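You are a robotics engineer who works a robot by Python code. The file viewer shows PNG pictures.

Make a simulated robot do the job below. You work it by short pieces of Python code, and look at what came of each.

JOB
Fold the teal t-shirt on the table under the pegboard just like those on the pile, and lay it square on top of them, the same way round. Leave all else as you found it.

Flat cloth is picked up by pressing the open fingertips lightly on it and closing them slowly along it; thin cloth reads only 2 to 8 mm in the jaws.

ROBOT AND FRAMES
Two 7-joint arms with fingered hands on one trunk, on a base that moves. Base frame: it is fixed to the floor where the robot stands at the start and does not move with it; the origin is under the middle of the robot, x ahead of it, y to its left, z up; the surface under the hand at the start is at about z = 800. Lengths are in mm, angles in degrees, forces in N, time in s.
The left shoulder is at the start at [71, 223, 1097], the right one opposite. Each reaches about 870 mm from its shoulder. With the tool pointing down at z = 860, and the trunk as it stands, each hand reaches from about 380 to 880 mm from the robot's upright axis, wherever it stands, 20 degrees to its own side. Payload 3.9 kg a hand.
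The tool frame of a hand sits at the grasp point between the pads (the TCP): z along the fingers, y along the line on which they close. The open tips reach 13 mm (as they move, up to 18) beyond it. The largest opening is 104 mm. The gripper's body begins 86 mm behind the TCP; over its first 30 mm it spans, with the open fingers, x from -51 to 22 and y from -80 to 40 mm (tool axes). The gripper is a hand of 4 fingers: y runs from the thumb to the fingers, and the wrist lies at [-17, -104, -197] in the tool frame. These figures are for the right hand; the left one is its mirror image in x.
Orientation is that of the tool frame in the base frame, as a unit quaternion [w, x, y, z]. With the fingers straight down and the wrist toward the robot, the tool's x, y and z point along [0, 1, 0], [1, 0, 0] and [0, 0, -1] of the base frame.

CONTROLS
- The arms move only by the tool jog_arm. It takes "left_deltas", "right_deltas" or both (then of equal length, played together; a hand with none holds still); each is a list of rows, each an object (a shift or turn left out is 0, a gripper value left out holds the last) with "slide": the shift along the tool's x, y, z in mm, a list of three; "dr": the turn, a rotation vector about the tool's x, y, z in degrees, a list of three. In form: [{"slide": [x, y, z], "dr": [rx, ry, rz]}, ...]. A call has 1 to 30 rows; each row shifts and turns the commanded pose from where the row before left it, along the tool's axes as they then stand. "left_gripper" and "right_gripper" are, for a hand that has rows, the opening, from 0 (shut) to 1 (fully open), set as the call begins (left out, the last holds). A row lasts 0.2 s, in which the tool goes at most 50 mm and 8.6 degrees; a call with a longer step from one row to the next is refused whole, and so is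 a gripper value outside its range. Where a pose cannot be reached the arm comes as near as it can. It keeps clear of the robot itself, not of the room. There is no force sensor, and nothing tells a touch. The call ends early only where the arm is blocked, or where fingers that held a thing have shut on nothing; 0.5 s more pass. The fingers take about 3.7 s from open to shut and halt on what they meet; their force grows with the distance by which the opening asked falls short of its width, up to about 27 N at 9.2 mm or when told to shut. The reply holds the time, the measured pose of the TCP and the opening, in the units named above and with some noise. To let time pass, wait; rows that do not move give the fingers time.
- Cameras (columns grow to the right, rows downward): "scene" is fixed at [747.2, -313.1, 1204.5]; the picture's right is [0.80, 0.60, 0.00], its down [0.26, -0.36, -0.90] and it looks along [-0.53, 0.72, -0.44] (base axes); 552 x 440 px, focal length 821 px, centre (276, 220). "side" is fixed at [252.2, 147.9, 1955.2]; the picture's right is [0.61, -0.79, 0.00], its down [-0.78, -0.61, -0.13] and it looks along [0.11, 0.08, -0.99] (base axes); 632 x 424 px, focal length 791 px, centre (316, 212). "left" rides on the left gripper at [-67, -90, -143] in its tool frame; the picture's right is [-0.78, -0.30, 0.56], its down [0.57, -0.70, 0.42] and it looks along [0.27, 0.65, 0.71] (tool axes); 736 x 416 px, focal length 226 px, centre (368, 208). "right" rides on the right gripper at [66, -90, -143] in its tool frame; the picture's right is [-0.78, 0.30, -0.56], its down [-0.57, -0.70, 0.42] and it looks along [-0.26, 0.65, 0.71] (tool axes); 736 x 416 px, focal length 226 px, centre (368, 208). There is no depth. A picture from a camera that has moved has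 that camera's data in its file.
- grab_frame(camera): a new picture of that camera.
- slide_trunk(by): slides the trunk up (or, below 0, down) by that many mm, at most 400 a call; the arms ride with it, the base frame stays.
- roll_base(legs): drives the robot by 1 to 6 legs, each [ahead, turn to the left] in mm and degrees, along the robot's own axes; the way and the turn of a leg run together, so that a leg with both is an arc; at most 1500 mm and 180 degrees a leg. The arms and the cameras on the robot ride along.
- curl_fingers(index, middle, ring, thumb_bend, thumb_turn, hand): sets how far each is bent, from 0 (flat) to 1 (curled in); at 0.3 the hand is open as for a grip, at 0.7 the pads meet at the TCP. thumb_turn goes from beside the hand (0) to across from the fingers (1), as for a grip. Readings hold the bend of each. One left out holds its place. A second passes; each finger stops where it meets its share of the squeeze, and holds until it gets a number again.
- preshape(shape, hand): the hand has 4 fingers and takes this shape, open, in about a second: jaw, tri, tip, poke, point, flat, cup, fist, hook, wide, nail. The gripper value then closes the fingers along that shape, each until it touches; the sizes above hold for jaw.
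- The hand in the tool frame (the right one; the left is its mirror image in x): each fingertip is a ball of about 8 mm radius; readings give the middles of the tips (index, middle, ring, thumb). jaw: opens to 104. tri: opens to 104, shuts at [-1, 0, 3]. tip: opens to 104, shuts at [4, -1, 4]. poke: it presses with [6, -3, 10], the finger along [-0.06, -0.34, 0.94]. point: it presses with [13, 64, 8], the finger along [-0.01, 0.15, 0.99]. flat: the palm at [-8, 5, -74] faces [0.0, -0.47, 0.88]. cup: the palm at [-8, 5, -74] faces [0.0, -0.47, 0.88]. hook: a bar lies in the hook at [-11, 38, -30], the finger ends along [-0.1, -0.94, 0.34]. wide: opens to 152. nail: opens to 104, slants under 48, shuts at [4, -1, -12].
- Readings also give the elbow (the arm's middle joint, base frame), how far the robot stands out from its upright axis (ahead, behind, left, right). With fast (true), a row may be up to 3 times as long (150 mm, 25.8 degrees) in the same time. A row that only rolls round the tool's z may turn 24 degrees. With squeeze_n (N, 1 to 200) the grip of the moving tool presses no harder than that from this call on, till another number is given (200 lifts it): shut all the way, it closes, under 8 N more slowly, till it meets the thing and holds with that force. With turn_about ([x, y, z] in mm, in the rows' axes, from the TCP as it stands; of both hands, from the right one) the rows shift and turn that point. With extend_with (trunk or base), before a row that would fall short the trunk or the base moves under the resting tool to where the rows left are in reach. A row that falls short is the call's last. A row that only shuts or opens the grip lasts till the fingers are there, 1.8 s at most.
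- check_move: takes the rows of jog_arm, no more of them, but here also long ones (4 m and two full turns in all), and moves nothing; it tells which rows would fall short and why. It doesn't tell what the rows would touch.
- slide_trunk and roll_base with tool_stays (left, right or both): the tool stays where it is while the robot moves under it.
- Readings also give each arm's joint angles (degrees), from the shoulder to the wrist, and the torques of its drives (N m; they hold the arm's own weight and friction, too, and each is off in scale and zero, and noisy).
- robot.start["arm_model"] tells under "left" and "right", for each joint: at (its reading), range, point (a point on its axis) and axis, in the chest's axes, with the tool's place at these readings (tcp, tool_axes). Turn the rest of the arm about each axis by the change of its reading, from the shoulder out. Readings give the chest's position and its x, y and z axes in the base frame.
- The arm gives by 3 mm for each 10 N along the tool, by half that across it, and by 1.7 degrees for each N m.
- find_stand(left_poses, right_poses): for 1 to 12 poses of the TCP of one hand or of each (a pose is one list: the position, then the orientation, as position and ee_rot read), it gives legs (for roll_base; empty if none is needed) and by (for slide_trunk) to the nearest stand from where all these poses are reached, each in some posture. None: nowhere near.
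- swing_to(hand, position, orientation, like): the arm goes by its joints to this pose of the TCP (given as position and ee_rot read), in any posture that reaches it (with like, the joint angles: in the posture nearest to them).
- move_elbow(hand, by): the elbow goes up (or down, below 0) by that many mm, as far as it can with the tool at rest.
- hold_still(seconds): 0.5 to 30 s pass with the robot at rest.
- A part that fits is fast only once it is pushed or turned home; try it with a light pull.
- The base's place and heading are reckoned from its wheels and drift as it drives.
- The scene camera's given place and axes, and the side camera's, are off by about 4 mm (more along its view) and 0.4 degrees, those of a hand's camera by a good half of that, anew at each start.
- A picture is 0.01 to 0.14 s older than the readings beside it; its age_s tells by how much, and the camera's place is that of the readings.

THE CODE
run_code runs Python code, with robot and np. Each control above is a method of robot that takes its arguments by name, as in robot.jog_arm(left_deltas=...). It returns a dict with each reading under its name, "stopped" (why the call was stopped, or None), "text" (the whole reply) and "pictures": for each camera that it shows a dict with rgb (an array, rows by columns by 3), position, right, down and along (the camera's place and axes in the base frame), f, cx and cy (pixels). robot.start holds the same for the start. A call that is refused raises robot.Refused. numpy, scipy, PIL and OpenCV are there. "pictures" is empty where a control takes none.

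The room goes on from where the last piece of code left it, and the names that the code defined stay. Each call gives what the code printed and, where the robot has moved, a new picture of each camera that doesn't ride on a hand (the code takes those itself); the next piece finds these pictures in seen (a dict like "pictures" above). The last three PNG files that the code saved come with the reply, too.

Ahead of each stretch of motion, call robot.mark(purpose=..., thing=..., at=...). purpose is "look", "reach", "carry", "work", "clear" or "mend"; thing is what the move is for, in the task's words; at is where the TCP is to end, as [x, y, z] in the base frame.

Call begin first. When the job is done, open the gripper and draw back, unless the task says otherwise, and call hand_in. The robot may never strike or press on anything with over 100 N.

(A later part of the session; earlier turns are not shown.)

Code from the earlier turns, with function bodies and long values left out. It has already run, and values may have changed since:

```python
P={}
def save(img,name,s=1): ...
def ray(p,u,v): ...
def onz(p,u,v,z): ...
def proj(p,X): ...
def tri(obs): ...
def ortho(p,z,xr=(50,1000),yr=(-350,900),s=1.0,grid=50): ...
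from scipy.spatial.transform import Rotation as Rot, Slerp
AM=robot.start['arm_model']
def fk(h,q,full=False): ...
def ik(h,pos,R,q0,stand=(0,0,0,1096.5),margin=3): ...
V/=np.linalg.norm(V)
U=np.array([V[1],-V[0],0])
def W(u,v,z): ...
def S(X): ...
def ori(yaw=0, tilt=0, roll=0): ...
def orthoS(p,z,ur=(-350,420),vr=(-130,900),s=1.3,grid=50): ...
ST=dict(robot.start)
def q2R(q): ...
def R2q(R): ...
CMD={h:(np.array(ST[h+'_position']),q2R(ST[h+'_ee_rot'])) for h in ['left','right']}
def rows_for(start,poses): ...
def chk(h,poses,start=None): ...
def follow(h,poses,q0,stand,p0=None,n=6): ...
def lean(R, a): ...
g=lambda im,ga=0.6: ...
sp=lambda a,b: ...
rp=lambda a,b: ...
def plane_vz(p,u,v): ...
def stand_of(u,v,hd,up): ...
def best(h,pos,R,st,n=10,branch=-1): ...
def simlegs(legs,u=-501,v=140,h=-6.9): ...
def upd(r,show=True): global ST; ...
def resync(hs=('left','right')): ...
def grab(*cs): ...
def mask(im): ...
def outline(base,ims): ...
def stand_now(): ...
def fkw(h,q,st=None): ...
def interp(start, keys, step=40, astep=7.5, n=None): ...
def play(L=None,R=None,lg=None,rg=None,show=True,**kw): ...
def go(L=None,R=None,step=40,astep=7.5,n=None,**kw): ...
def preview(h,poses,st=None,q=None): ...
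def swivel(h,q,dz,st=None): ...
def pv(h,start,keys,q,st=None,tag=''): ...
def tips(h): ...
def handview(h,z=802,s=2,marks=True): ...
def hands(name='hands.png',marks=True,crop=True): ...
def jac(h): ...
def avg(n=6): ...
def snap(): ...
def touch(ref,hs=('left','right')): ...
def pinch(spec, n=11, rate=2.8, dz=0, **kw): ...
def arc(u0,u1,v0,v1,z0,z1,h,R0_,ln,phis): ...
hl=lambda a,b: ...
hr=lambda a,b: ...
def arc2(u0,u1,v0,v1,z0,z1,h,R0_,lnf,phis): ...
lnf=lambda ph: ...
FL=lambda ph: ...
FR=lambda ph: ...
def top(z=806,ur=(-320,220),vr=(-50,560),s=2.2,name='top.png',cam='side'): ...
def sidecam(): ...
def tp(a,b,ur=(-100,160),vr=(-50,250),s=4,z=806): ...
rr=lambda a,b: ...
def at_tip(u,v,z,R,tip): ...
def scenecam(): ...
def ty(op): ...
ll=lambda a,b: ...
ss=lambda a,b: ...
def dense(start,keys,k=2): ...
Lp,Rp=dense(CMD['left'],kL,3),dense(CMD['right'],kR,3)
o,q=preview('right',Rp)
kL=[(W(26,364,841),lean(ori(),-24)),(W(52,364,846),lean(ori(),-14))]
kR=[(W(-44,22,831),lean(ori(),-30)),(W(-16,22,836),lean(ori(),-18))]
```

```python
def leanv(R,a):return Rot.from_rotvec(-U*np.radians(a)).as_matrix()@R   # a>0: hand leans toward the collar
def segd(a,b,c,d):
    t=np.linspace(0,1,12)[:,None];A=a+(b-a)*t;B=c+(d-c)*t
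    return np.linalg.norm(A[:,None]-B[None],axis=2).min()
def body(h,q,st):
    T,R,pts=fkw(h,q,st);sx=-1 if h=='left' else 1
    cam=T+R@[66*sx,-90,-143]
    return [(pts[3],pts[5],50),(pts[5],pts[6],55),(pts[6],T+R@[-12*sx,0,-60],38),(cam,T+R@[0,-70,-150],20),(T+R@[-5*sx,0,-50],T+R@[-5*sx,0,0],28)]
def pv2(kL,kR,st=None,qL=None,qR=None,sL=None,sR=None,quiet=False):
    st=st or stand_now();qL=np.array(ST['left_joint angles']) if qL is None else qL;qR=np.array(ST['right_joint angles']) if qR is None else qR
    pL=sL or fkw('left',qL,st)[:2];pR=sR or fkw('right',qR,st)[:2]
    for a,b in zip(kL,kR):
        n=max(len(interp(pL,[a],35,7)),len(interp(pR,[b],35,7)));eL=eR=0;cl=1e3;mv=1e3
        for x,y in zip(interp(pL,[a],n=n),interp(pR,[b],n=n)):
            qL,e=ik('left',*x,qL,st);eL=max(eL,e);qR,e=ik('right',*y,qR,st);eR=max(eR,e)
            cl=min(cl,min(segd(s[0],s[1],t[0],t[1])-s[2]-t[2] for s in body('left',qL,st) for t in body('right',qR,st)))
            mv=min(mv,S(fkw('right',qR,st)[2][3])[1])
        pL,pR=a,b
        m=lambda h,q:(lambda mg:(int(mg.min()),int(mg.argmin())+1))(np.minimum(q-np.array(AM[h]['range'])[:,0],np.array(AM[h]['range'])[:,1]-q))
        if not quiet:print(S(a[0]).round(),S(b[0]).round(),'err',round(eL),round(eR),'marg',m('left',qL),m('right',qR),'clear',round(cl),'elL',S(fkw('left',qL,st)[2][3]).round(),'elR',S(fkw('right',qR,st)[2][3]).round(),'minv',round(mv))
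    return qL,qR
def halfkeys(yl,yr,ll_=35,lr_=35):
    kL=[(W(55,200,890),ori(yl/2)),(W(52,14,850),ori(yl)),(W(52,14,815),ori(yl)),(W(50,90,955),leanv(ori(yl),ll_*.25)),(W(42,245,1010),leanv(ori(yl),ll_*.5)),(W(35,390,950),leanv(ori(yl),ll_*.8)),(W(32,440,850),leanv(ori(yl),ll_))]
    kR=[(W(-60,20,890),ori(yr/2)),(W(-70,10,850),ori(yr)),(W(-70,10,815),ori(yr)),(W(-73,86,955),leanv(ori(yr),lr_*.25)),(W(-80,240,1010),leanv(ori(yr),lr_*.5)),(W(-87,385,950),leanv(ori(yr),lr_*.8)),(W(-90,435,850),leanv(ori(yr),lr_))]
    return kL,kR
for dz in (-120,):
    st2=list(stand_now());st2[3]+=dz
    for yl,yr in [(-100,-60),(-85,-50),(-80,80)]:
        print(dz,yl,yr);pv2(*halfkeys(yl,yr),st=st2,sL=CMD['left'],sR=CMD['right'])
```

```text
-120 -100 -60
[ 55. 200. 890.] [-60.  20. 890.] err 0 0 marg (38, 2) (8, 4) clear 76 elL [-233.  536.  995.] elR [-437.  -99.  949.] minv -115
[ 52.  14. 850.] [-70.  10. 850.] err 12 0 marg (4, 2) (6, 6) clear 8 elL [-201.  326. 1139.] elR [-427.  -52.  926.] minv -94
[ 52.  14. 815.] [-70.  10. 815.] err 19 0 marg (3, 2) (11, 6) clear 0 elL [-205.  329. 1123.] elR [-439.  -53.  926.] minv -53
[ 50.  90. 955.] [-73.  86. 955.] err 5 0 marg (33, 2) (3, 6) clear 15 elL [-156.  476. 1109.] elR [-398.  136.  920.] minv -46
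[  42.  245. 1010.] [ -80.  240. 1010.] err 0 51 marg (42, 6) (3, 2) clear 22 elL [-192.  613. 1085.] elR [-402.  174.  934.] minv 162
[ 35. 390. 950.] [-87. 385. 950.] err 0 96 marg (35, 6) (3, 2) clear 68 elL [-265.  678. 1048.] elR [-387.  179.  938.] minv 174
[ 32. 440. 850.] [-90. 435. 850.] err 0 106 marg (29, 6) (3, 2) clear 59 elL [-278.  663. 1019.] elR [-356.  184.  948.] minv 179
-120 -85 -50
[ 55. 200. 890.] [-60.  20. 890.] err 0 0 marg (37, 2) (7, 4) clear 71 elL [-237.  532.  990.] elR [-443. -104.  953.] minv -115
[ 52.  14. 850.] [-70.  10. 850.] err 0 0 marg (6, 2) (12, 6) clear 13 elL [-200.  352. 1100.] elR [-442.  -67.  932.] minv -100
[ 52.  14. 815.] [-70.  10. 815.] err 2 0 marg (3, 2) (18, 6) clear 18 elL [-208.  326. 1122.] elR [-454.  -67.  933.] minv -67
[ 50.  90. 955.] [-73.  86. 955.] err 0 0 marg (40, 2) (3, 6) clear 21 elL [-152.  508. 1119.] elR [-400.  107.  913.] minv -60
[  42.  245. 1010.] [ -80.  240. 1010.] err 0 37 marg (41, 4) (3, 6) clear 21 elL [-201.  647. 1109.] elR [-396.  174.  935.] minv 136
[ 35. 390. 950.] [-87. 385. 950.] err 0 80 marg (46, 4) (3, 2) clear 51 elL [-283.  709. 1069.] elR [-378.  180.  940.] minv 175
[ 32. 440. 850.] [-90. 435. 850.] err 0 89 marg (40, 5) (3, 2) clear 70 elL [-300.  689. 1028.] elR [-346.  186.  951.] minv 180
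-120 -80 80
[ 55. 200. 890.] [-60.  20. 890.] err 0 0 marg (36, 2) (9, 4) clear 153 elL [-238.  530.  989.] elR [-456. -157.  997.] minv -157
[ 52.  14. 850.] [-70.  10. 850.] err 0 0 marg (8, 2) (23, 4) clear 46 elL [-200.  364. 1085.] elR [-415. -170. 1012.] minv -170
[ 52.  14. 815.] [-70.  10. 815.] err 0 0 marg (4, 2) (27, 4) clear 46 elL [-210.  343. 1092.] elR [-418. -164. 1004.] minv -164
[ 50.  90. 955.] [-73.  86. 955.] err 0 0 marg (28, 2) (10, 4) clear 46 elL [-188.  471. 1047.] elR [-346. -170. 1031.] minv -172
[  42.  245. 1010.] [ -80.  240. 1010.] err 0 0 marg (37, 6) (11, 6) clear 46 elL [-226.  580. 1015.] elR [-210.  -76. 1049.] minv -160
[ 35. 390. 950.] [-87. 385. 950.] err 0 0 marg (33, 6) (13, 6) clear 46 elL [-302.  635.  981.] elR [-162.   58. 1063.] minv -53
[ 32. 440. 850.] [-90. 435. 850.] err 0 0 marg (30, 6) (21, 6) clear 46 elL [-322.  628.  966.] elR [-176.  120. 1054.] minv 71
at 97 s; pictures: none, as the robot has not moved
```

```python
def halfkeys2(far,yl,yr,ll_,lr_):
    uF=[55,52,52,50,42,35,32];uN=[-60,-70,-70,-73,-80,-87,-90]
    ul,ur=(uF,uN) if far=='left' else (uN,uF)
    vs=[None,12,12,88,243,388,438];zs=[890,850,815,955,1010,950,850];f=[0,0,0,.25,.5,.8,1]
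    kL=[(W(ul[i],vs[i] or 200,zs[i]),leanv(ori(yl*(.5 if i==0 else 1)),ll_*f[i])) for i in range(7)]
    kR=[(W(ur[i],vs[i] or 20,zs[i]),leanv(ori(yr*(.5 if i==0 else 1)),lr_*f[i])) for i in range(7)]
    return kL,kR
q0=np.array(ST['right_joint angles'])
for dz,sw,far,yl,yr,ll_,lr_ in [(-60,-35,'left',-70,75,35,30),(-60,-35,'right',-70,75,35,30),(-60,0,'left',-80,-50,35,10),(0,-25,'right',-70,80,35,30)]:
    st2=list(stand_now());st2[3]+=dz
    print(dz,sw,far,yl,yr);pv2(*halfkeys2(far,yl,yr,ll_,lr_),st=st2,qR=swivel('right',q0,sw),sL=CMD['left'],sR=CMD['right'])
```

```text
-60 -35 left -70 75
[ 55. 200. 890.] [-60.  20. 890.] err 0 0 marg (35, 2) (15, 4) clear 147 elL [-255.  528. 1034.] elR [-472.  -78. 1000.] minv -78
[ 52.  12. 850.] [-70.  12. 850.] err 0 0 marg (4, 2) (28, 4) clear 45 elL [-217.  349. 1133.] elR [-432. -115. 1020.] minv -115
[ 52.  12. 815.] [-70.  12. 815.] err 5 0 marg (3, 2) (33, 4) clear 42 elL [-218.  331. 1154.] elR [-433. -108. 1015.] minv -108
[ 50.  88. 955.] [-73.  88. 955.] err 0 0 marg (44, 2) (12, 4) clear 45 elL [-144.  518. 1209.] elR [-383. -112. 1022.] minv -112
[  42.  243. 1010.] [ -80.  243. 1010.] err 0 0 marg (36, 4) (8, 6) clear 45 elL [-199.  670. 1227.] elR [-271.  -35. 1028.] minv -103
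[ 35. 388. 950.] [-87. 388. 950.] err 0 0 marg (37, 5) (13, 6) clear 45 elL [-286.  730. 1167.] elR [-226.   71. 1045.] minv -18
[ 32. 438. 850.] [-90. 438. 850.] err 0 0 marg (28, 5) (20, 2) clear 46 elL [-299.  700. 1102.] elR [-233.  122. 1049.] minv 81
-60 -35 right -70 75
[-60. 200. 890.] [ 55.  20. 890.] err 0 0 marg (31, 4) (37, 4) clear 147 elL [-316.  559. 1002.] elR [-359.  -71. 1004.] minv -71
[-70.  12. 850.] [ 52.  12. 850.] err 0 0 marg (18, 2) (29, 6) clear 46 elL [-246.  429. 1050.] elR [-311.  -89. 1032.] minv -89
[-70.  12. 815.] [ 52.  12. 815.] err 0 0 marg (16, 2) (33, 6) clear 46 elL [-253.  424. 1046.] elR [-311.  -82. 1028.] minv -82
[-73.  88. 955.] [ 50.  88. 955.] err 0 0 marg (35, 2) (19, 6) clear 46 elL [-248.  521. 1039.] elR [-280.  -77. 1042.] minv -83
[ -80.  243. 1010.] [  42.  243. 1010.] err 0 0 marg (12, 4) (14, 6) clear 46 elL [-316.  650. 1043.] elR [-2.140e+02  1.000e+00  1.063e+03] minv -65
[-87. 388. 950.] [ 35. 388. 950.] err 0 0 marg (17, 4) (22, 6) clear 46 elL [-434.  702. 1050.] elR [-190.  106. 1090.] minv 18
[-90. 438. 850.] [ 32. 438. 850.] err 0 0 marg (38, 4) (12, 2) clear 47 elL [-452.  676. 1027.] elR [-204.  178. 1108.] minv 119
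-60 0 left -80 -50
[ 55. 200. 890.] [-60.  20. 890.] err 0 0 marg (36, 2) (14, 4) clear 66 elL [-252.  532. 1037.] elR [-470.  -89. 1006.] minv -108
[ 52.  12. 850.] [-70.  12. 850.] err 4 0 marg (3, 2) (22, 6) clear 7 elL [-213.  327. 1170.] elR [-467.  -43.  984.] minv -82
[ 52.  12. 815.] [-70.  12. 815.] err 14 0 marg (3, 2) (28, 6) clear 4 elL [-217.  331. 1155.] elR [-472.  -42.  985.] minv -42
[ 50.  88. 955.] [-73.  88. 955.] err 0 0 marg (41, 2) (3, 6) clear 14 elL [-150.  510. 1184.] elR [-414.   33.  967.] minv -36
[  42.  243. 1010.] [ -80.  243. 1010.] err 0 15 marg (41, 4) (3, 2) clear 13 elL [-201.  659. 1189.] elR [-411.  172.  992.] minv 77
[ 35. 388. 950.] [-87. 388. 950.] err 0 40 marg (39, 5) (3, 6) clear 25 elL [-281.  715. 1143.] elR [-376.  179. 1000.] minv 173
[ 32. 438. 850.] [-90. 438. 850.] err 0 37 marg (33, 5) (3, 2) clear 32 elL [-288.  684. 1092.] elR [-301.  195. 1036.] minv 181
0 -25 right -70 80
[-60. 200. 890.] [ 55.  20. 890.] err 0 0 marg (39, 4) (44, 4) clear 150 elL [-332.  559. 1055.] elR [-363. -101. 1080.] minv -101
[-70.  12. 850.] [ 52.  12. 850.] err 0 0 marg (15, 2) (38, 6) clear 47 elL [-256.  419. 1105.] elR [-297. -100. 1107.] minv -108
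[-70.  12. 815.] [ 52.  12. 815.] err 0 0 marg (13, 2) (41, 6) clear 47 elL [-263.  406. 1105.] elR [-290.  -88. 1103.] minv -88
[-73.  88. 955.] [ 50.  88. 955.] err 0 0 marg (36, 2) (30, 6) clear 47 elL [-257.  528. 1093.] elR [-284.  -99. 1115.] minv -100
[ -80.  243. 1010.] [  42.  243. 1010.] err 0 0 marg (17, 4) (23, 6) clear 47 elL [-319.  673. 1119.] elR [-220.  -22. 1125.] minv -88
[-87. 388. 950.] [ 35. 388. 950.] err 0 0 marg (24, 4) (26, 2) clear 47 elL [-416.  728. 1140.] elR [-191.  102. 1147.] minv -1
[-90. 438. 850.] [ 32. 438. 850.] err 0 0 marg (49, 5) (3, 2) clear 47 elL [-425.  690. 1099.] elR [-218.  229. 1200.] minv 121
at 97 s; pictures: none, as the robot has not moved
```

```python
st2=list(stand_now());st2[3]+=-60
qL,qR=pv2(*halfkeys2('right',-70,75,35,30),st=st2,qR=swivel('right',q0,-35),sL=CMD['left'],sR=CMD['right'],quiet=True)
def rotz(a):return Rot.from_euler('z',a,degrees=True).as_matrix()
def pair(c,head,ln,sp=62,vl=-10,vr=25):
    # two hands on a line through c; head: direction the fingers' side faces; ln>0 leans the hands back toward the thumbs
    Rh=rotz(head);out=[]
    for sg,vy in((1,vl),(-1,vr)):
        out.append((W(*c)+Rh@V*sg*sp,Rh@lean(ori(vy),ln)))
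    return out
for vl,vr,up,turn in [(-10,25,200,25),(-5,35,200,25)]:
    print('---',vl,vr)
    ks=[pair((-20,300,900),-87,-25,vl=vl,vr=vr),pair((-20,245,822),-87,-38,vl=vl,vr=vr),pair((-20,300,950),-80,-20,vl=vl,vr=vr)]
    a,b=pv2([(W(-40,470,920),ori(-70))]+[k[0] for k in ks],[(W(-10,250,920),ori(30))]+[k[1] for k in ks],st=st2,qL=qL,qR=qR)
    st3=list(st2);st3[3]+=120
    ks=[pair((-20,380,1080),-60,0,vl=vl,vr=vr),pair((20,440,1120),-30,15,vl=vl,vr=vr)]
    a,b=pv2([k[0] for k in ks],[k[1] for k in ks],st=st3,qL=a,qR=b)
    st4=list(st3);st4[2]+=turn
    ks=[pair((130,700,1115),3,25,vl=vl,vr=vr),pair((50,700,990),3,30,vl=vl,vr=vr),pair((-95,700,880),3,40,vl=vl,vr=vr)]
    a,b=pv2([k[0] for k in ks],[k[1] for k in ks],st=st4,qL=a,qR=b)
```

```text
--- -10 25
[-40. 470. 920.] [-10. 250. 920.] err 0 0 marg (23, 4) (24, 4) clear 43 elL [-379.  720. 1080.] elR [-348.  -15.  986.] minv -15
[ 42. 303. 900.] [-82. 297. 900.] err 0 0 marg (25, 6) (7, 2) clear 10 elL [-187.  546. 1113.] elR [-428.  151.  983.] minv -4
[ 42. 248. 822.] [-82. 242. 822.] err 0 0 marg (21, 2) (13, 2) clear 14 elL [-185.  424. 1126.] elR [-473.  115.  975.] minv 115
[ 41. 311. 950.] [-81. 289. 950.] err 0 0 marg (23, 6) (3, 6) clear 14 elL [-193.  571. 1115.] elR [-414.  171.  992.] minv 120
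[  34.  411. 1080.] [ -74.  349. 1080.] err 0 0 marg (35, 4) (3, 6) clear 12 elL [-292.  668. 1193.] elR [-372.  168. 1116.] minv 168
[  51.  494. 1120.] [ -11.  386. 1120.] err 0 0 marg (22, 4) (12, 2) clear 10 elL [-378.  687. 1165.] elR [-316.  144. 1124.] minv 144
[ 127.  762. 1115.] [ 133.  638. 1115.] err 0 0 marg (47, 2) (21, 2) clear 13 elL [-380.  680. 1205.] elR [-170.  262. 1194.] minv 239
[ 47. 762. 990.] [ 53. 638. 990.] err 0 0 marg (49, 2) (19, 2) clear 14 elL [-469.  669. 1147.] elR [-214.  241. 1150.] minv 241
[-98. 762. 880.] [-92. 638. 880.] err 0 0 marg (45, 2) (6, 2) clear 14 elL [-576.  615. 1110.] elR [-290.  268. 1139.] minv 239
--- -5 35
[-40. 470. 920.] [-10. 250. 920.] err 0 0 marg (23, 4) (24, 4) clear 43 elL [-379.  720. 1080.] elR [-348.  -15.  986.] minv -15
[ 42. 303. 900.] [-82. 297. 900.] err 0 0 marg (27, 6) (10, 2) clear 19 elL [-192.  553. 1108.] elR [-437.  132.  977.] minv -4
[ 42. 248. 822.] [-82. 242. 822.] err 0 0 marg (23, 2) (17, 2) clear 26 elL [-186.  438. 1118.] elR [-485.   94.  973.] minv 94
[ 41. 311. 950.] [-81. 289. 950.] err 0 0 marg (24, 6) (5, 6) clear 26 elL [-197.  575. 1110.] elR [-407.  133.  978.] minv 99
[  34.  411. 1080.] [ -74.  349. 1080.] err 0 0 marg (33, 4) (4, 6) clear 24 elL [-299.  668. 1188.] elR [-354.  136. 1108.] minv 132
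[  51.  494. 1120.] [ -11.  386. 1120.] err 0 0 marg (21, 4) (18, 6) clear 22 elL [-382.  681. 1159.] elR [-293.  114. 1126.] minv 114
[ 127.  762. 1115.] [ 133.  638. 1115.] err 0 0 marg (46, 2) (27, 2) clear 25 elL [-382.  675. 1199.] elR [-150.  244. 1199.] minv 221
[ 47. 762. 990.] [ 53. 638. 990.] err 0 0 marg (48, 2) (24, 2) clear 26 elL [-472.  663. 1143.] elR [-197.  225. 1151.] minv 225
[-98. 762. 880.] [-92. 638. 880.] err 0 0 marg (46, 2) (12, 2) clear 26 elL [-582.  616. 1111.] elR [-270.  246. 1130.] minv 222
at 97 s; pictures: none, as the robot has not moved
```

```python
for sw in (0,-20):
    print('sw',sw)
    qL,qR=pv2(*halfkeys2('right',-72,75,35,25),qR=swivel('right',q0,sw),sL=CMD['left'],sR=CMD['right'])
vl,vr=-5,35
ks=[pair((-20,300,900),-87,-25,vl=vl,vr=vr),pair((-20,245,822),-87,-38,vl=vl,vr=vr),pair((-20,300,950),-80,-20,vl=vl,vr=vr),pair((-20,380,1060),-60,0,vl=vl,vr=vr),pair((40,440,1100),-30,15,vl=vl,vr=vr)]
a,b=pv2([(W(-40,470,920),ori(-70))]+[k[0] for k in ks],[(W(-10,250,920),ori(30))]+[k[1] for k in ks],qL=qL,qR=qR)
st4=list(stand_now());st4[2]+=25
ks=[pair((130,700,1115),3,25,vl=vl,vr=vr),pair((50,700,990),3,30,vl=vl,vr=vr),pair((-95,700,880),3,40,vl=vl,vr=vr)]
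a,b=pv2([k[0] for k in ks],[k[1] for k in ks],st=st4,qL=a,qR=b)
```

```text
sw 0
[-60. 200. 890.] [ 55.  20. 890.] err 0 0 marg (39, 4) (42, 4) clear 148 elL [-331.  560. 1056.] elR [-359. -139. 1111.] minv -139
[-70.  12. 850.] [ 52.  12. 850.] err 0 0 marg (15, 2) (47, 6) clear 46 elL [-253.  419. 1108.] elR [-301. -126. 1126.] minv -141
[-70.  12. 815.] [ 52.  12. 815.] err 0 0 marg (13, 2) (50, 6) clear 46 elL [-261.  405. 1107.] elR [-295. -112. 1118.] minv -112
[-73.  88. 955.] [ 50.  88. 955.] err 0 0 marg (36, 2) (40, 6) clear 46 elL [-254.  529. 1095.] elR [-286. -131. 1142.] minv -131
[ -80.  243. 1010.] [  42.  243. 1010.] err 0 0 marg (17, 4) (32, 6) clear 47 elL [-316.  673. 1120.] elR [-216.  -54. 1144.] minv -121
[-87. 388. 950.] [ 35. 388. 950.] err 0 0 marg (25, 4) (32, 2) clear 47 elL [-414.  726. 1138.] elR [-184.   74. 1151.] minv -32
[-90. 438. 850.] [ 32. 438. 850.] err 0 0 marg (48, 5) (14, 2) clear 47 elL [-422.  689. 1098.] elR [-204.  171. 1163.] minv 92
sw -20
[-60. 200. 890.] [ 55.  20. 890.] err 0 0 marg (39, 4) (43, 4) clear 148 elL [-331.  560. 1056.] elR [-365. -110. 1085.] minv -110
[-70.  12. 850.] [ 52.  12. 850.] err 0 0 marg (15, 2) (43, 6) clear 46 elL [-253.  419. 1108.] elR [-306. -109. 1109.] minv -116
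[-70.  12. 815.] [ 52.  12. 815.] err 0 0 marg (13, 2) (45, 6) clear 46 elL [-261.  405. 1107.] elR [-299.  -96. 1103.] minv -96
[-73.  88. 955.] [ 50.  88. 955.] err 0 0 marg (36, 2) (34, 6) clear 46 elL [-254.  529. 1095.] elR [-291. -109. 1118.] minv -110
[ -80.  243. 1010.] [  42.  243. 1010.] err 0 0 marg (17, 4) (27, 6) clear 47 elL [-316.  673. 1120.] elR [-227.  -34. 1123.] minv -98
[-87. 388. 950.] [ 35. 388. 950.] err 0 0 marg (25, 4) (29, 2) clear 47 elL [-414.  726. 1138.] elR [-196.   85. 1138.] minv -14
[-90. 438. 850.] [ 32. 438. 850.] err 0 0 marg (48, 5) (12, 2) clear 47 elL [-422.  689. 1098.] elR [-210.  176. 1158.] minv 101
[-40. 470. 920.] [-10. 250. 920.] err 0 0 marg (28, 4) (31, 4) clear 44 elL [-371.  734. 1161.] elR [-353.  -38. 1052.] minv -38
[ 42. 303. 900.] [-82. 297. 900.] err 0 0 marg (36, 6) (13, 2) clear 19 elL [-194.  548. 1164.] elR [-450.  117. 1034.] minv -27
[ 42. 248. 822.] [-82. 242. 822.] err 0 0 marg (11, 2) (21, 2) clear 26 elL [-204.  374. 1189.] elR [-484.   76. 1031.] minv 76
[ 41. 311. 950.] [-81. 289. 950.] err 0 0 marg (34, 6) (14, 6) clear 26 elL [-199.  581. 1170.] elR [-428.  114. 1033.] minv 82
[  34.  411. 1060.] [ -74.  349. 1060.] err 0 0 marg (30, 4) (3, 6) clear 24 elL [-284.  696. 1171.] elR [-366.  170. 1059.] minv 120
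[  71.  494. 1100.] [   9.  386. 1100.] err 0 0 marg (23, 4) (10, 2) clear 22 elL [-353.  719. 1149.] elR [-299.  152. 1075.] minv 152
[ 127.  762. 1115.] [ 133.  638. 1115.] err 0 0 marg (54, 2) (21, 2) clear 25 elL [-385.  708. 1171.] elR [-164.  267. 1143.] minv 254
[ 47. 762. 990.] [ 53. 638. 990.] err 0 0 marg (56, 4) (20, 2) clear 26 elL [-482.  695. 1104.] elR [-216.  231. 1084.] minv 231
[-98. 762. 880.] [-92. 638. 880.] err 0 0 marg (49, 4) (15, 2) clear 26 elL [-614.  701. 1113.] elR [-276.  220. 1057.] minv 216
at 97 s; pictures: none, as the robot has not moved
```

```python
YL,YR=-78,80
kL=[(W(20,330,895),ori(-15)),(W(-55,150,890),ori(-50)),(W(-72,12,848),ori(YL))]
kR=[(W(0,24,868),ori(15)),(W(45,22,868),ori(55)),(W(55,20,848),ori(YR))]
pv2(kL,kR,qR=swivel('right',np.array(ST['right_joint angles']),-28),sL=CMD['left'],sR=CMD['right'])
robot.mark(purpose='reach',thing='teal t-shirt, hem corners',at=W(55,20,816).tolist())
r=upd(robot.move_elbow(hand='right',by=-28),False);print(S(ST['right_elbow']).round(),r['stopped'])
go(L=kL,R=kR,lg=0.335,rg=0.335,n=13)
hands(marks=True)
save(np.hstack([orthoS(P['left'],806,(-140,120),(-60,120),4),orthoS(P['right'],806,(-140,120),(-60,120),4)]),'ho.png')
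print(S(tips('left')).round(1),S(tips('right')).round(1))
```

```text
[ 20. 330. 895.] [ -0.  24. 868.] err 0 0 marg (40, 4) (33, 4) clear 177 elL [-340.  599. 1064.] elR [-442.  -70. 1054.] minv -70
[-55. 150. 890.] [ 45.  22. 868.] err 0 0 marg (37, 2) (49, 4) clear 100 elL [-294.  536. 1069.] elR [-350. -116. 1095.] minv -116
[-72.  12. 848.] [ 55.  20. 848.] err 0 0 marg (15, 2) (40, 6) clear 49 elL [-247.  417. 1114.] elR [-292. -102. 1112.] minv -115
[-399.  -51. 1047.] None
t 101.8 stopped None
left uvz [-71.4  12.7 849.1] open 33.3 q [47.6, -5.1, -75.3, 65.1, 45.3, -43.6, -1.9] elbow [-234.  423. 1123.]
right uvz [ 55.6  19.5 848.8] open 34.7 q [22.5, 40.2, -22.2, 76.8, 80.2, -72.0, -70.7] elbow [-290. -111. 1120.]
[[-75.7 -13.8 845.8]
 [-54.9  -9.9 845.3]
 [-35.3  -4.4 849.8]
 [-76.6  38.3 845.9]] [[ 51.6  45.4 844.9]
 [ 71.1  42.5 844.7]
 [ 91.5  38.7 849.4]
 [ 51.1  -6.4 845.9]]
at 102 s; pictures: scene, side, hands.png, ho.png
```

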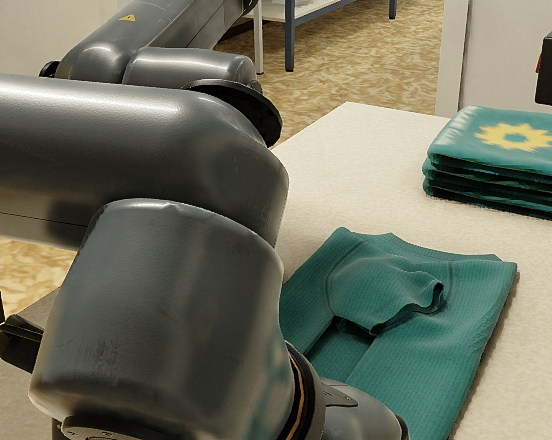

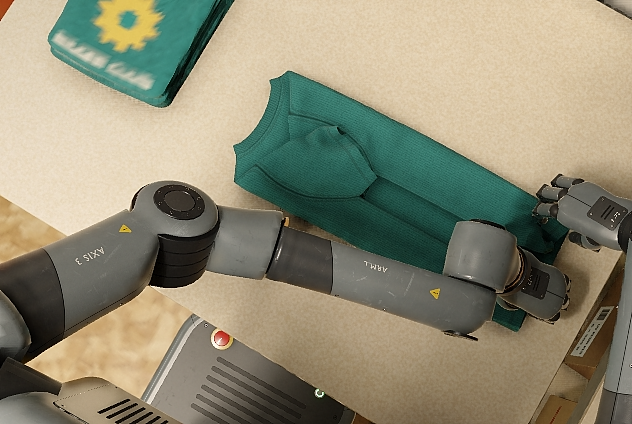

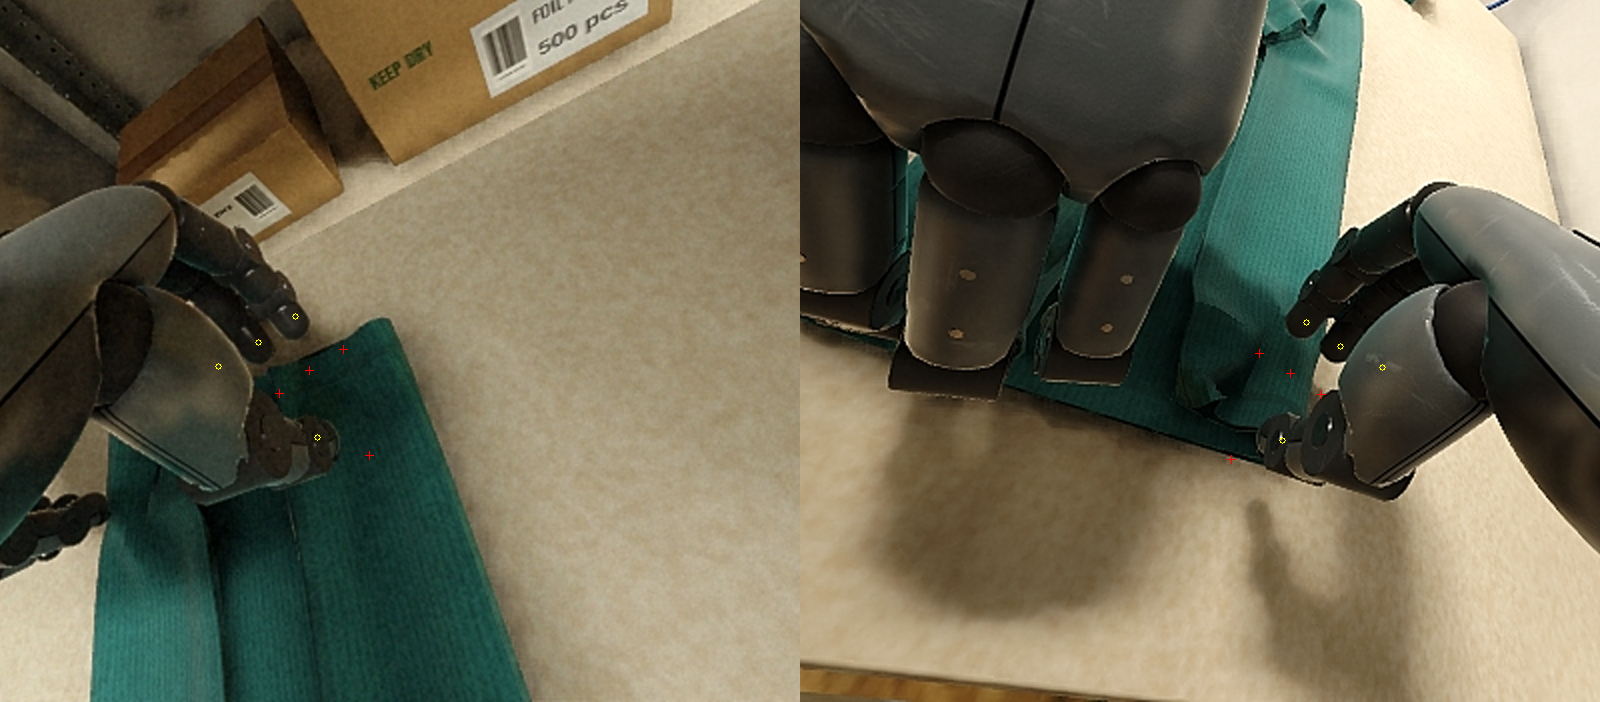

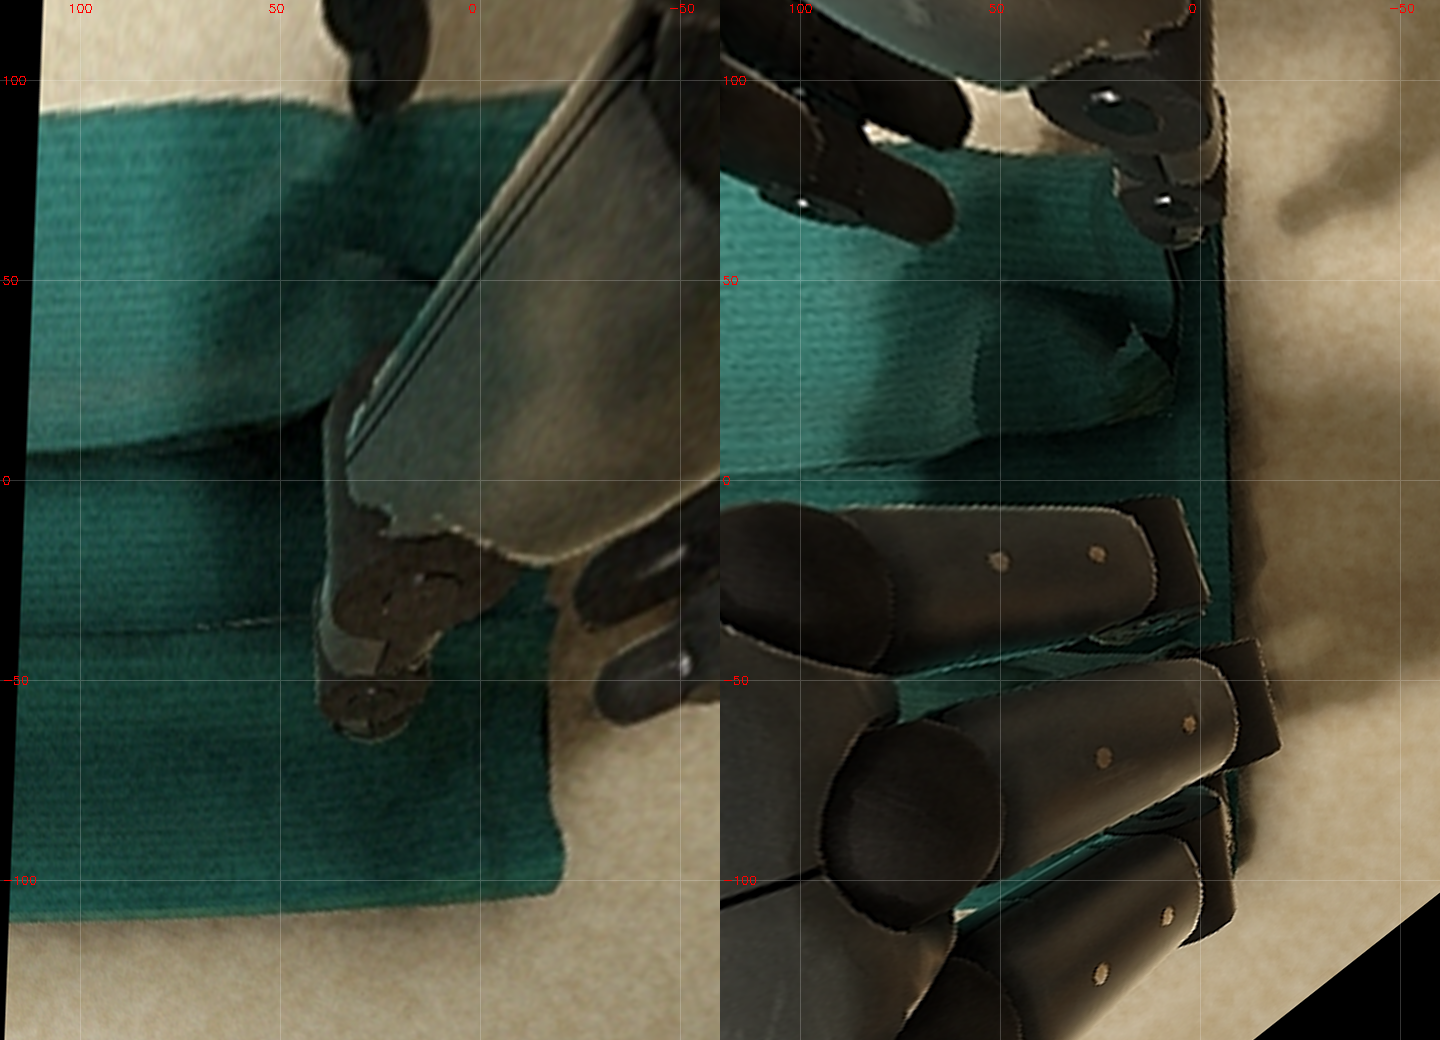

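```python
RL_,RR_=ori(YL),ori(YR,3.5)
go(L=[(W(-72,11,826),RL_)],R=[(W(58,27,824),RR_)],n=2,show=False)
ref=snap()
go(L=[(W(-72,11,817),RL_)],R=[(W(58,27,815),RR_)],n=2,show=False);touch(ref)
```

```text
left cmd z 817.0 meas [-71.3  10.8 818.2] F [-2.8  2.2  3.2] open 33.3 bend [0.56, 0.57, 0.57, 0.58, 1.0] tipz [3.3, 3.9, -0.5, 3.1]
right cmd z 815.0 meas [ 58.5  27.1 817. ] F [-0.4 -0.4  1.3] open 34.7 bend [0.57, 0.56, 0.57, 0.57, 1.0] tipz [4.0, 4.2, -0.5, 2.8]
at 104 s; pictures: scene, side
```

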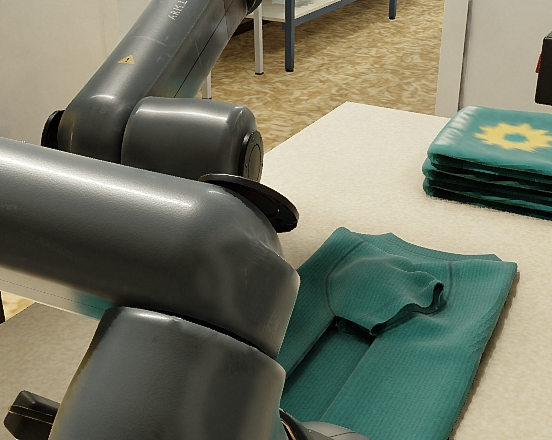

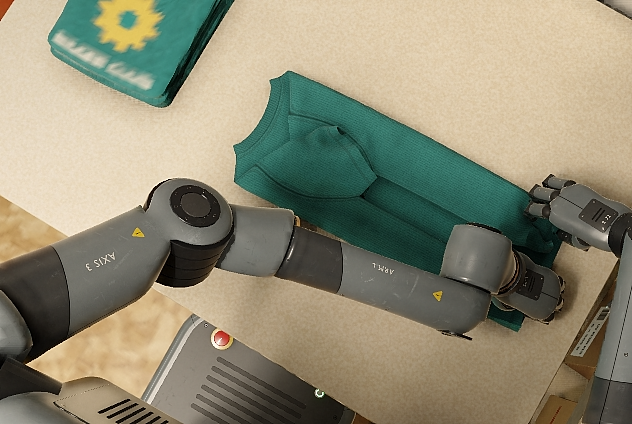

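```python
import inspect
print({h:(np.round(S(CMD[h][0]),1)) for h in CMD})
```

```text
{'left': array([-72.,  11., 817.]), 'right': array([ 58.,  27., 815.])}
at 104 s; pictures: none, as the robot has not moved
```

```python
top(806,(-220,200),(-80,300),3.0)
hands()
grab('scene');save(g(P['scene']['rgb']) if callable(g) else P['scene']['rgb'],'scene.png')
tips('left');tips('right')
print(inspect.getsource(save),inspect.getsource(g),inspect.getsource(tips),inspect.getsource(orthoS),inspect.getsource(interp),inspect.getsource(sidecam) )
```

```text
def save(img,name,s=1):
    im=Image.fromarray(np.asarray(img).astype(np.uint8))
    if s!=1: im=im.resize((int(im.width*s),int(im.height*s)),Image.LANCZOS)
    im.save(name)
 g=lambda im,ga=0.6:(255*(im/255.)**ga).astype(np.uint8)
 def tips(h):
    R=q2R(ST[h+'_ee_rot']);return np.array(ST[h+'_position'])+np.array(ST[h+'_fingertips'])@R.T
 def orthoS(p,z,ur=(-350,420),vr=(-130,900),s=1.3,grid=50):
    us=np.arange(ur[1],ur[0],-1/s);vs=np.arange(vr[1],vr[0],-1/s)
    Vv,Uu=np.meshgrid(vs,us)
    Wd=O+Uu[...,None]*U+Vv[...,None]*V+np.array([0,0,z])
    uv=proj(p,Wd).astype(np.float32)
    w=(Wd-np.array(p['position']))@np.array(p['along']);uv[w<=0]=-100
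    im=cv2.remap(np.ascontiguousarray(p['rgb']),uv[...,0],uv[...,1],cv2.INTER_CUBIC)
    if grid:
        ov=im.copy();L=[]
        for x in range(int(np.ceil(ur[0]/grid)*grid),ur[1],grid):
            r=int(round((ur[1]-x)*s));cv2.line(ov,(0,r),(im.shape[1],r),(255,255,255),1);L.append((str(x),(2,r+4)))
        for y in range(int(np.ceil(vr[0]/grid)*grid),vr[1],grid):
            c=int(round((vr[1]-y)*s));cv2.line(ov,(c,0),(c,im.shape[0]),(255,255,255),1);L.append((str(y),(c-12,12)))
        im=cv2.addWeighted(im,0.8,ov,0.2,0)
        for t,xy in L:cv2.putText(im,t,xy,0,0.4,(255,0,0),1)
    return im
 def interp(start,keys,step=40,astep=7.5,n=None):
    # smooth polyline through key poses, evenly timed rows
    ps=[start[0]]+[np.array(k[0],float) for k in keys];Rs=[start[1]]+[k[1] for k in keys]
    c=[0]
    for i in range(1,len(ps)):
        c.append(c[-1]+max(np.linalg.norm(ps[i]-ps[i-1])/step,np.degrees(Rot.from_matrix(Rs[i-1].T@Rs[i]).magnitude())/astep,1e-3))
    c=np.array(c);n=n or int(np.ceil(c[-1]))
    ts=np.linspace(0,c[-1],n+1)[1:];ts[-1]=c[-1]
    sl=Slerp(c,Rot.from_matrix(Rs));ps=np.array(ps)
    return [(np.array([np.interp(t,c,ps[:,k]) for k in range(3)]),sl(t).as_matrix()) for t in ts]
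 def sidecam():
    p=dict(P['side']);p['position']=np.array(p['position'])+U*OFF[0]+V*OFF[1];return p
at 104 s; pictures: top.png, hands.png, scene.png
```

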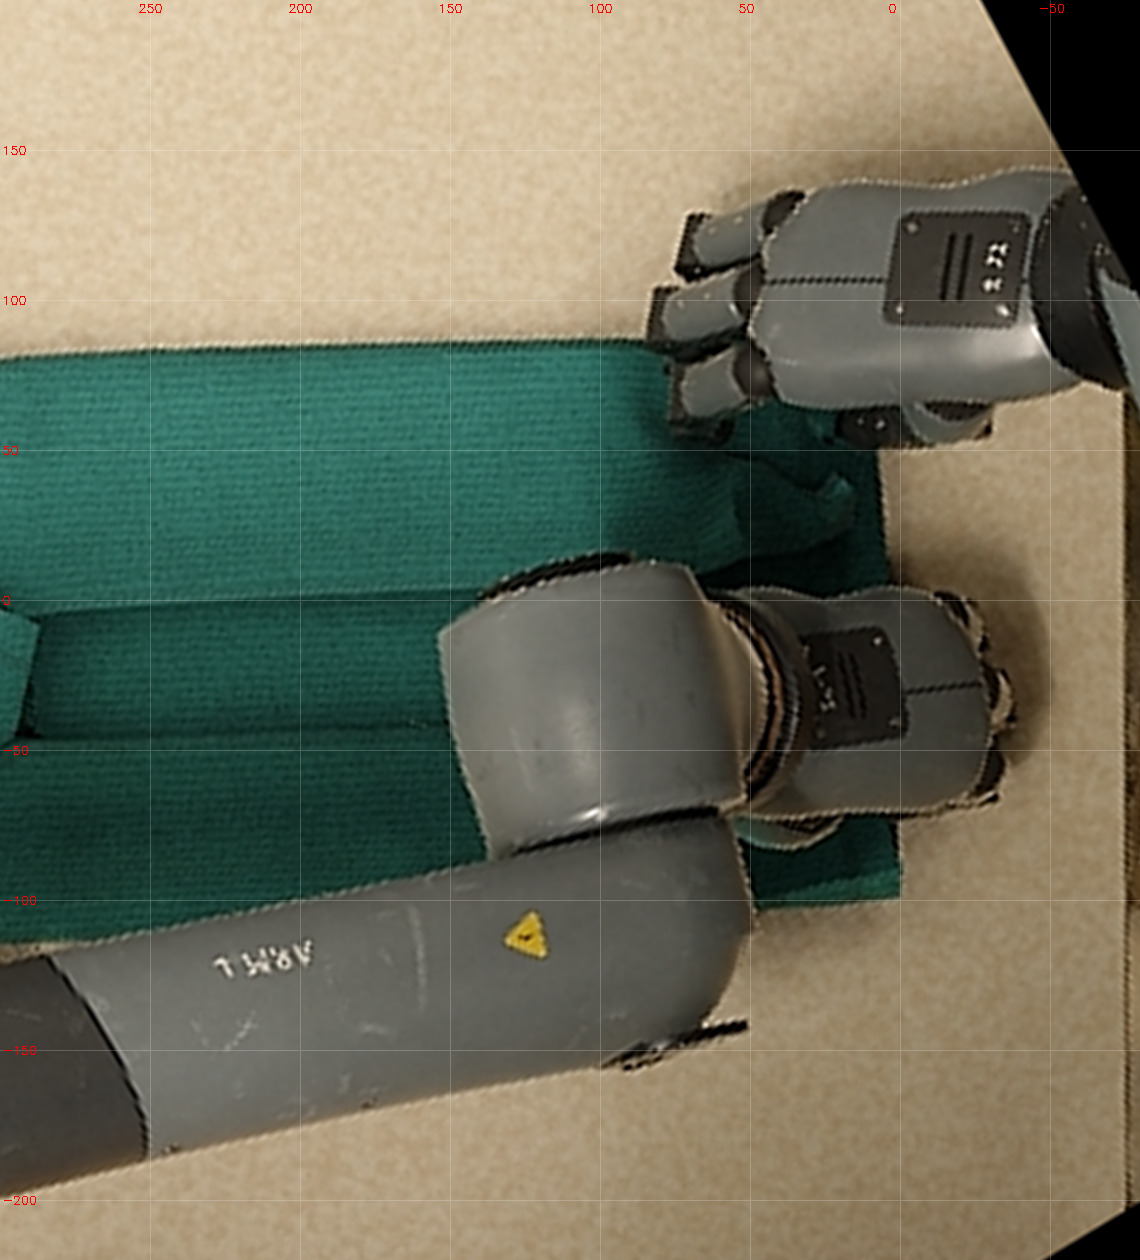

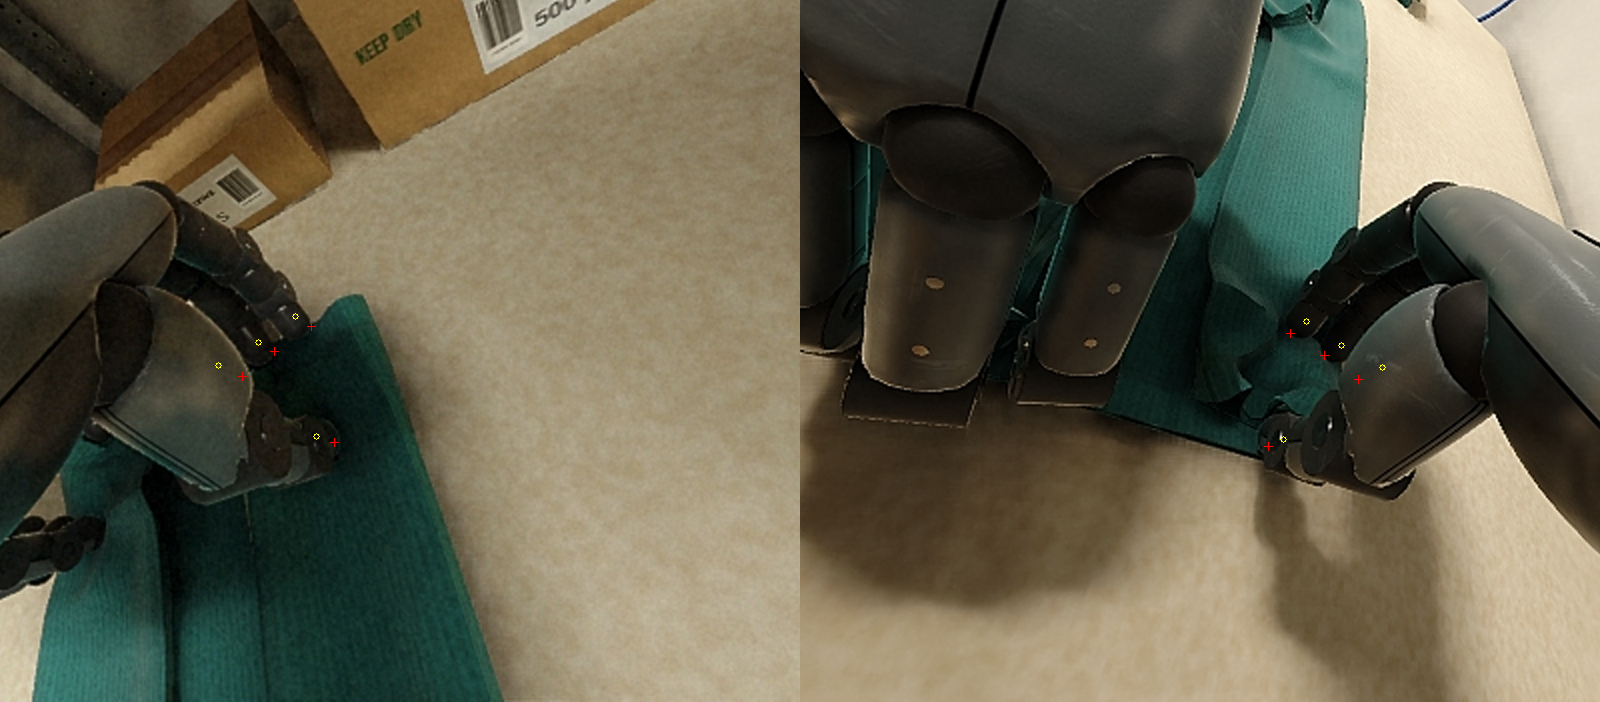

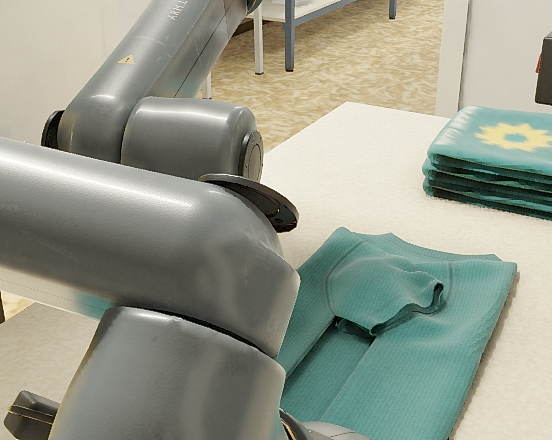

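```python
robot.mark(purpose="reach",thing="hem corners of the teal t-shirt",at=list(map(float,W(58,27,812.5))))
play([(W(-72,11,815.3),RL_)],[(W(58,27,812.5),RR_)],show=False)
touch(ref);
```

```text
left cmd z 815.3 meas [-71.5  10.6 816.9] F [-2.3  0.7  3.9] open 33.3 bend [0.56, 0.57, 0.57, 0.58, 1.0] tipz [3.3, 3.9, -0.5, 3.1]
right cmd z 812.5 meas [ 58.5  26.9 815.2] F [-1.3 -1.   4.1] open 35.6 bend [0.57, 0.56, 0.57, 0.56, 1.0] tipz [4.0, 4.2, -0.5, 2.8]
at 105 s; pictures: scene, side
```

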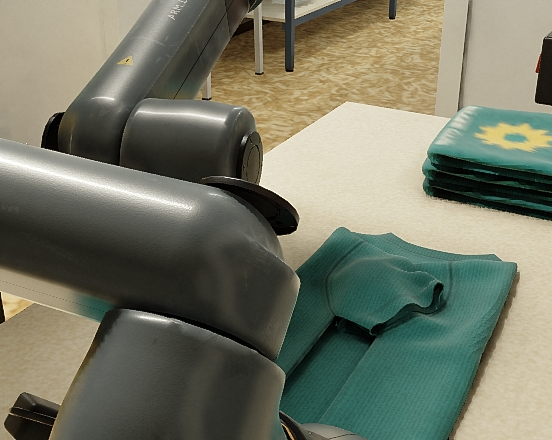

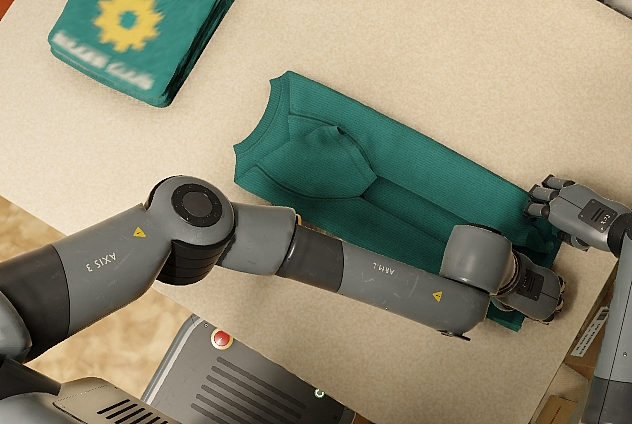

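```python
r=pinch({'left':-17,'right':+17},n=9,squeeze_n=9)
print(r['stopped'])
touch(ref);hands()
```

```text
None
left cmd z 815.3 meas [-75.5  28.1 817.3] F [-4.2 -0.1  3.9] open 0.0 bend [0.68, 0.7, 0.72, 0.7, 1.0] tipz [4.6, 4.8, 1.0, 3.4]
right cmd z 813.5 meas [ 60.4  43.6 816.6] F [-1.3 -1.4  5.4] open 0.0 bend [0.68, 0.7, 0.72, 0.7, 1.0] tipz [5.0, 5.1, 0.3, 3.8]
at 107 s; pictures: scene, side, hands.png
```

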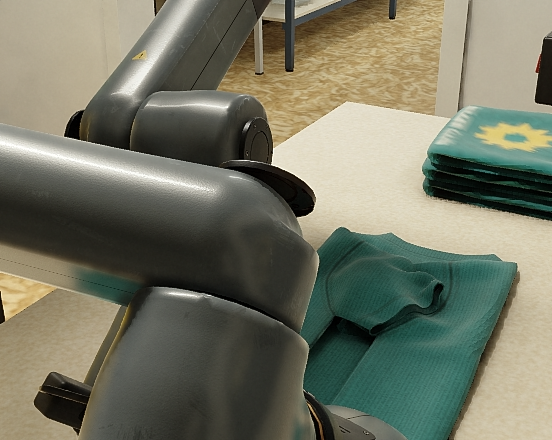

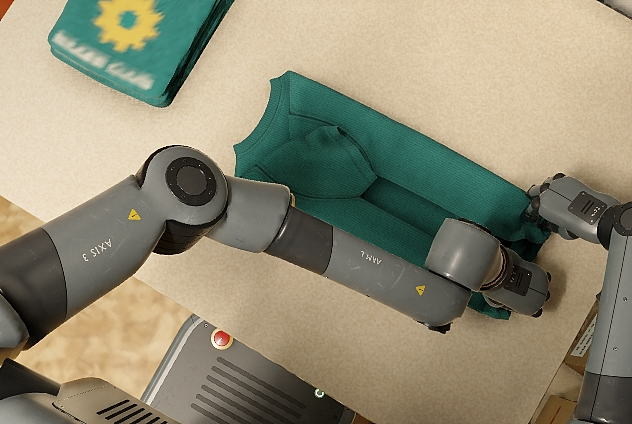

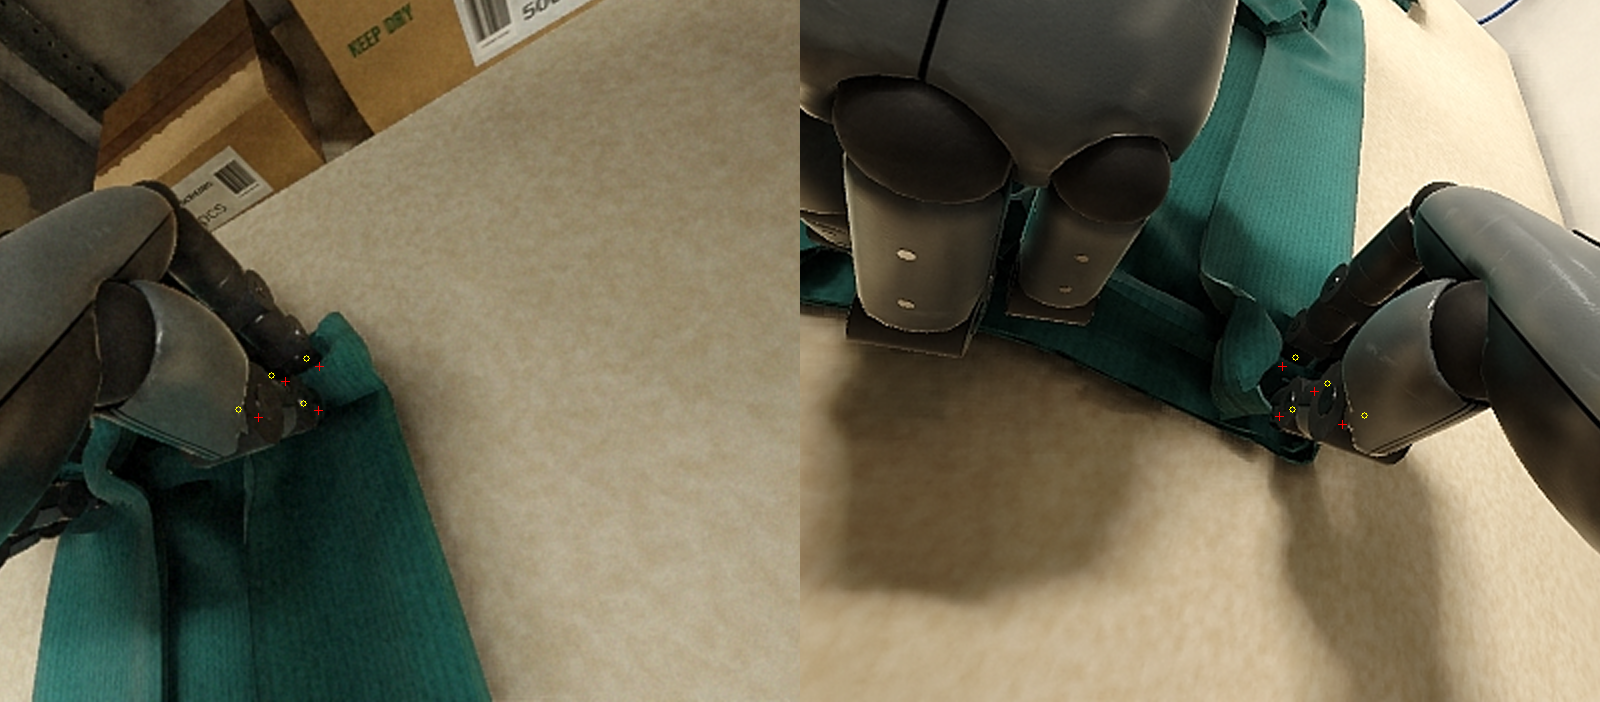

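```python
robot.mark(purpose="work",thing="teal t-shirt: fold the hem up to the collar",at=list(map(float,W(35,445,850))))
print(S(CMD['left'][0]),S(CMD['right'][0]))
r=play(dense(CMD['left'],[(W(-76,31,835),RL_),(W(-77,42,875),RL_)],2),dense(CMD['right'],[(W(60,46,833),RR_),(W(60,56,873),RR_)],2))
hands(marks=False)
```

```text
[-75.53449874  27.62850921 815.3       ] [ 60.94651291  43.7105051  813.53782517]
t 109.1 stopped None
left uvz [-75.7  42.2 876.2] open 0.0 q [61.1, 7.2, -89.2, 79.6, 52.2, -37.1, 14.7] elbow [-183.  468. 1175.]
right uvz [ 60.2  55.6 874.9] open 0.0 q [22.4, 39.2, -21.2, 81.5, 80.7, -72.3, -66.6] elbow [-290. -107. 1118.]
at 109 s; pictures: scene, side, hands.png
```

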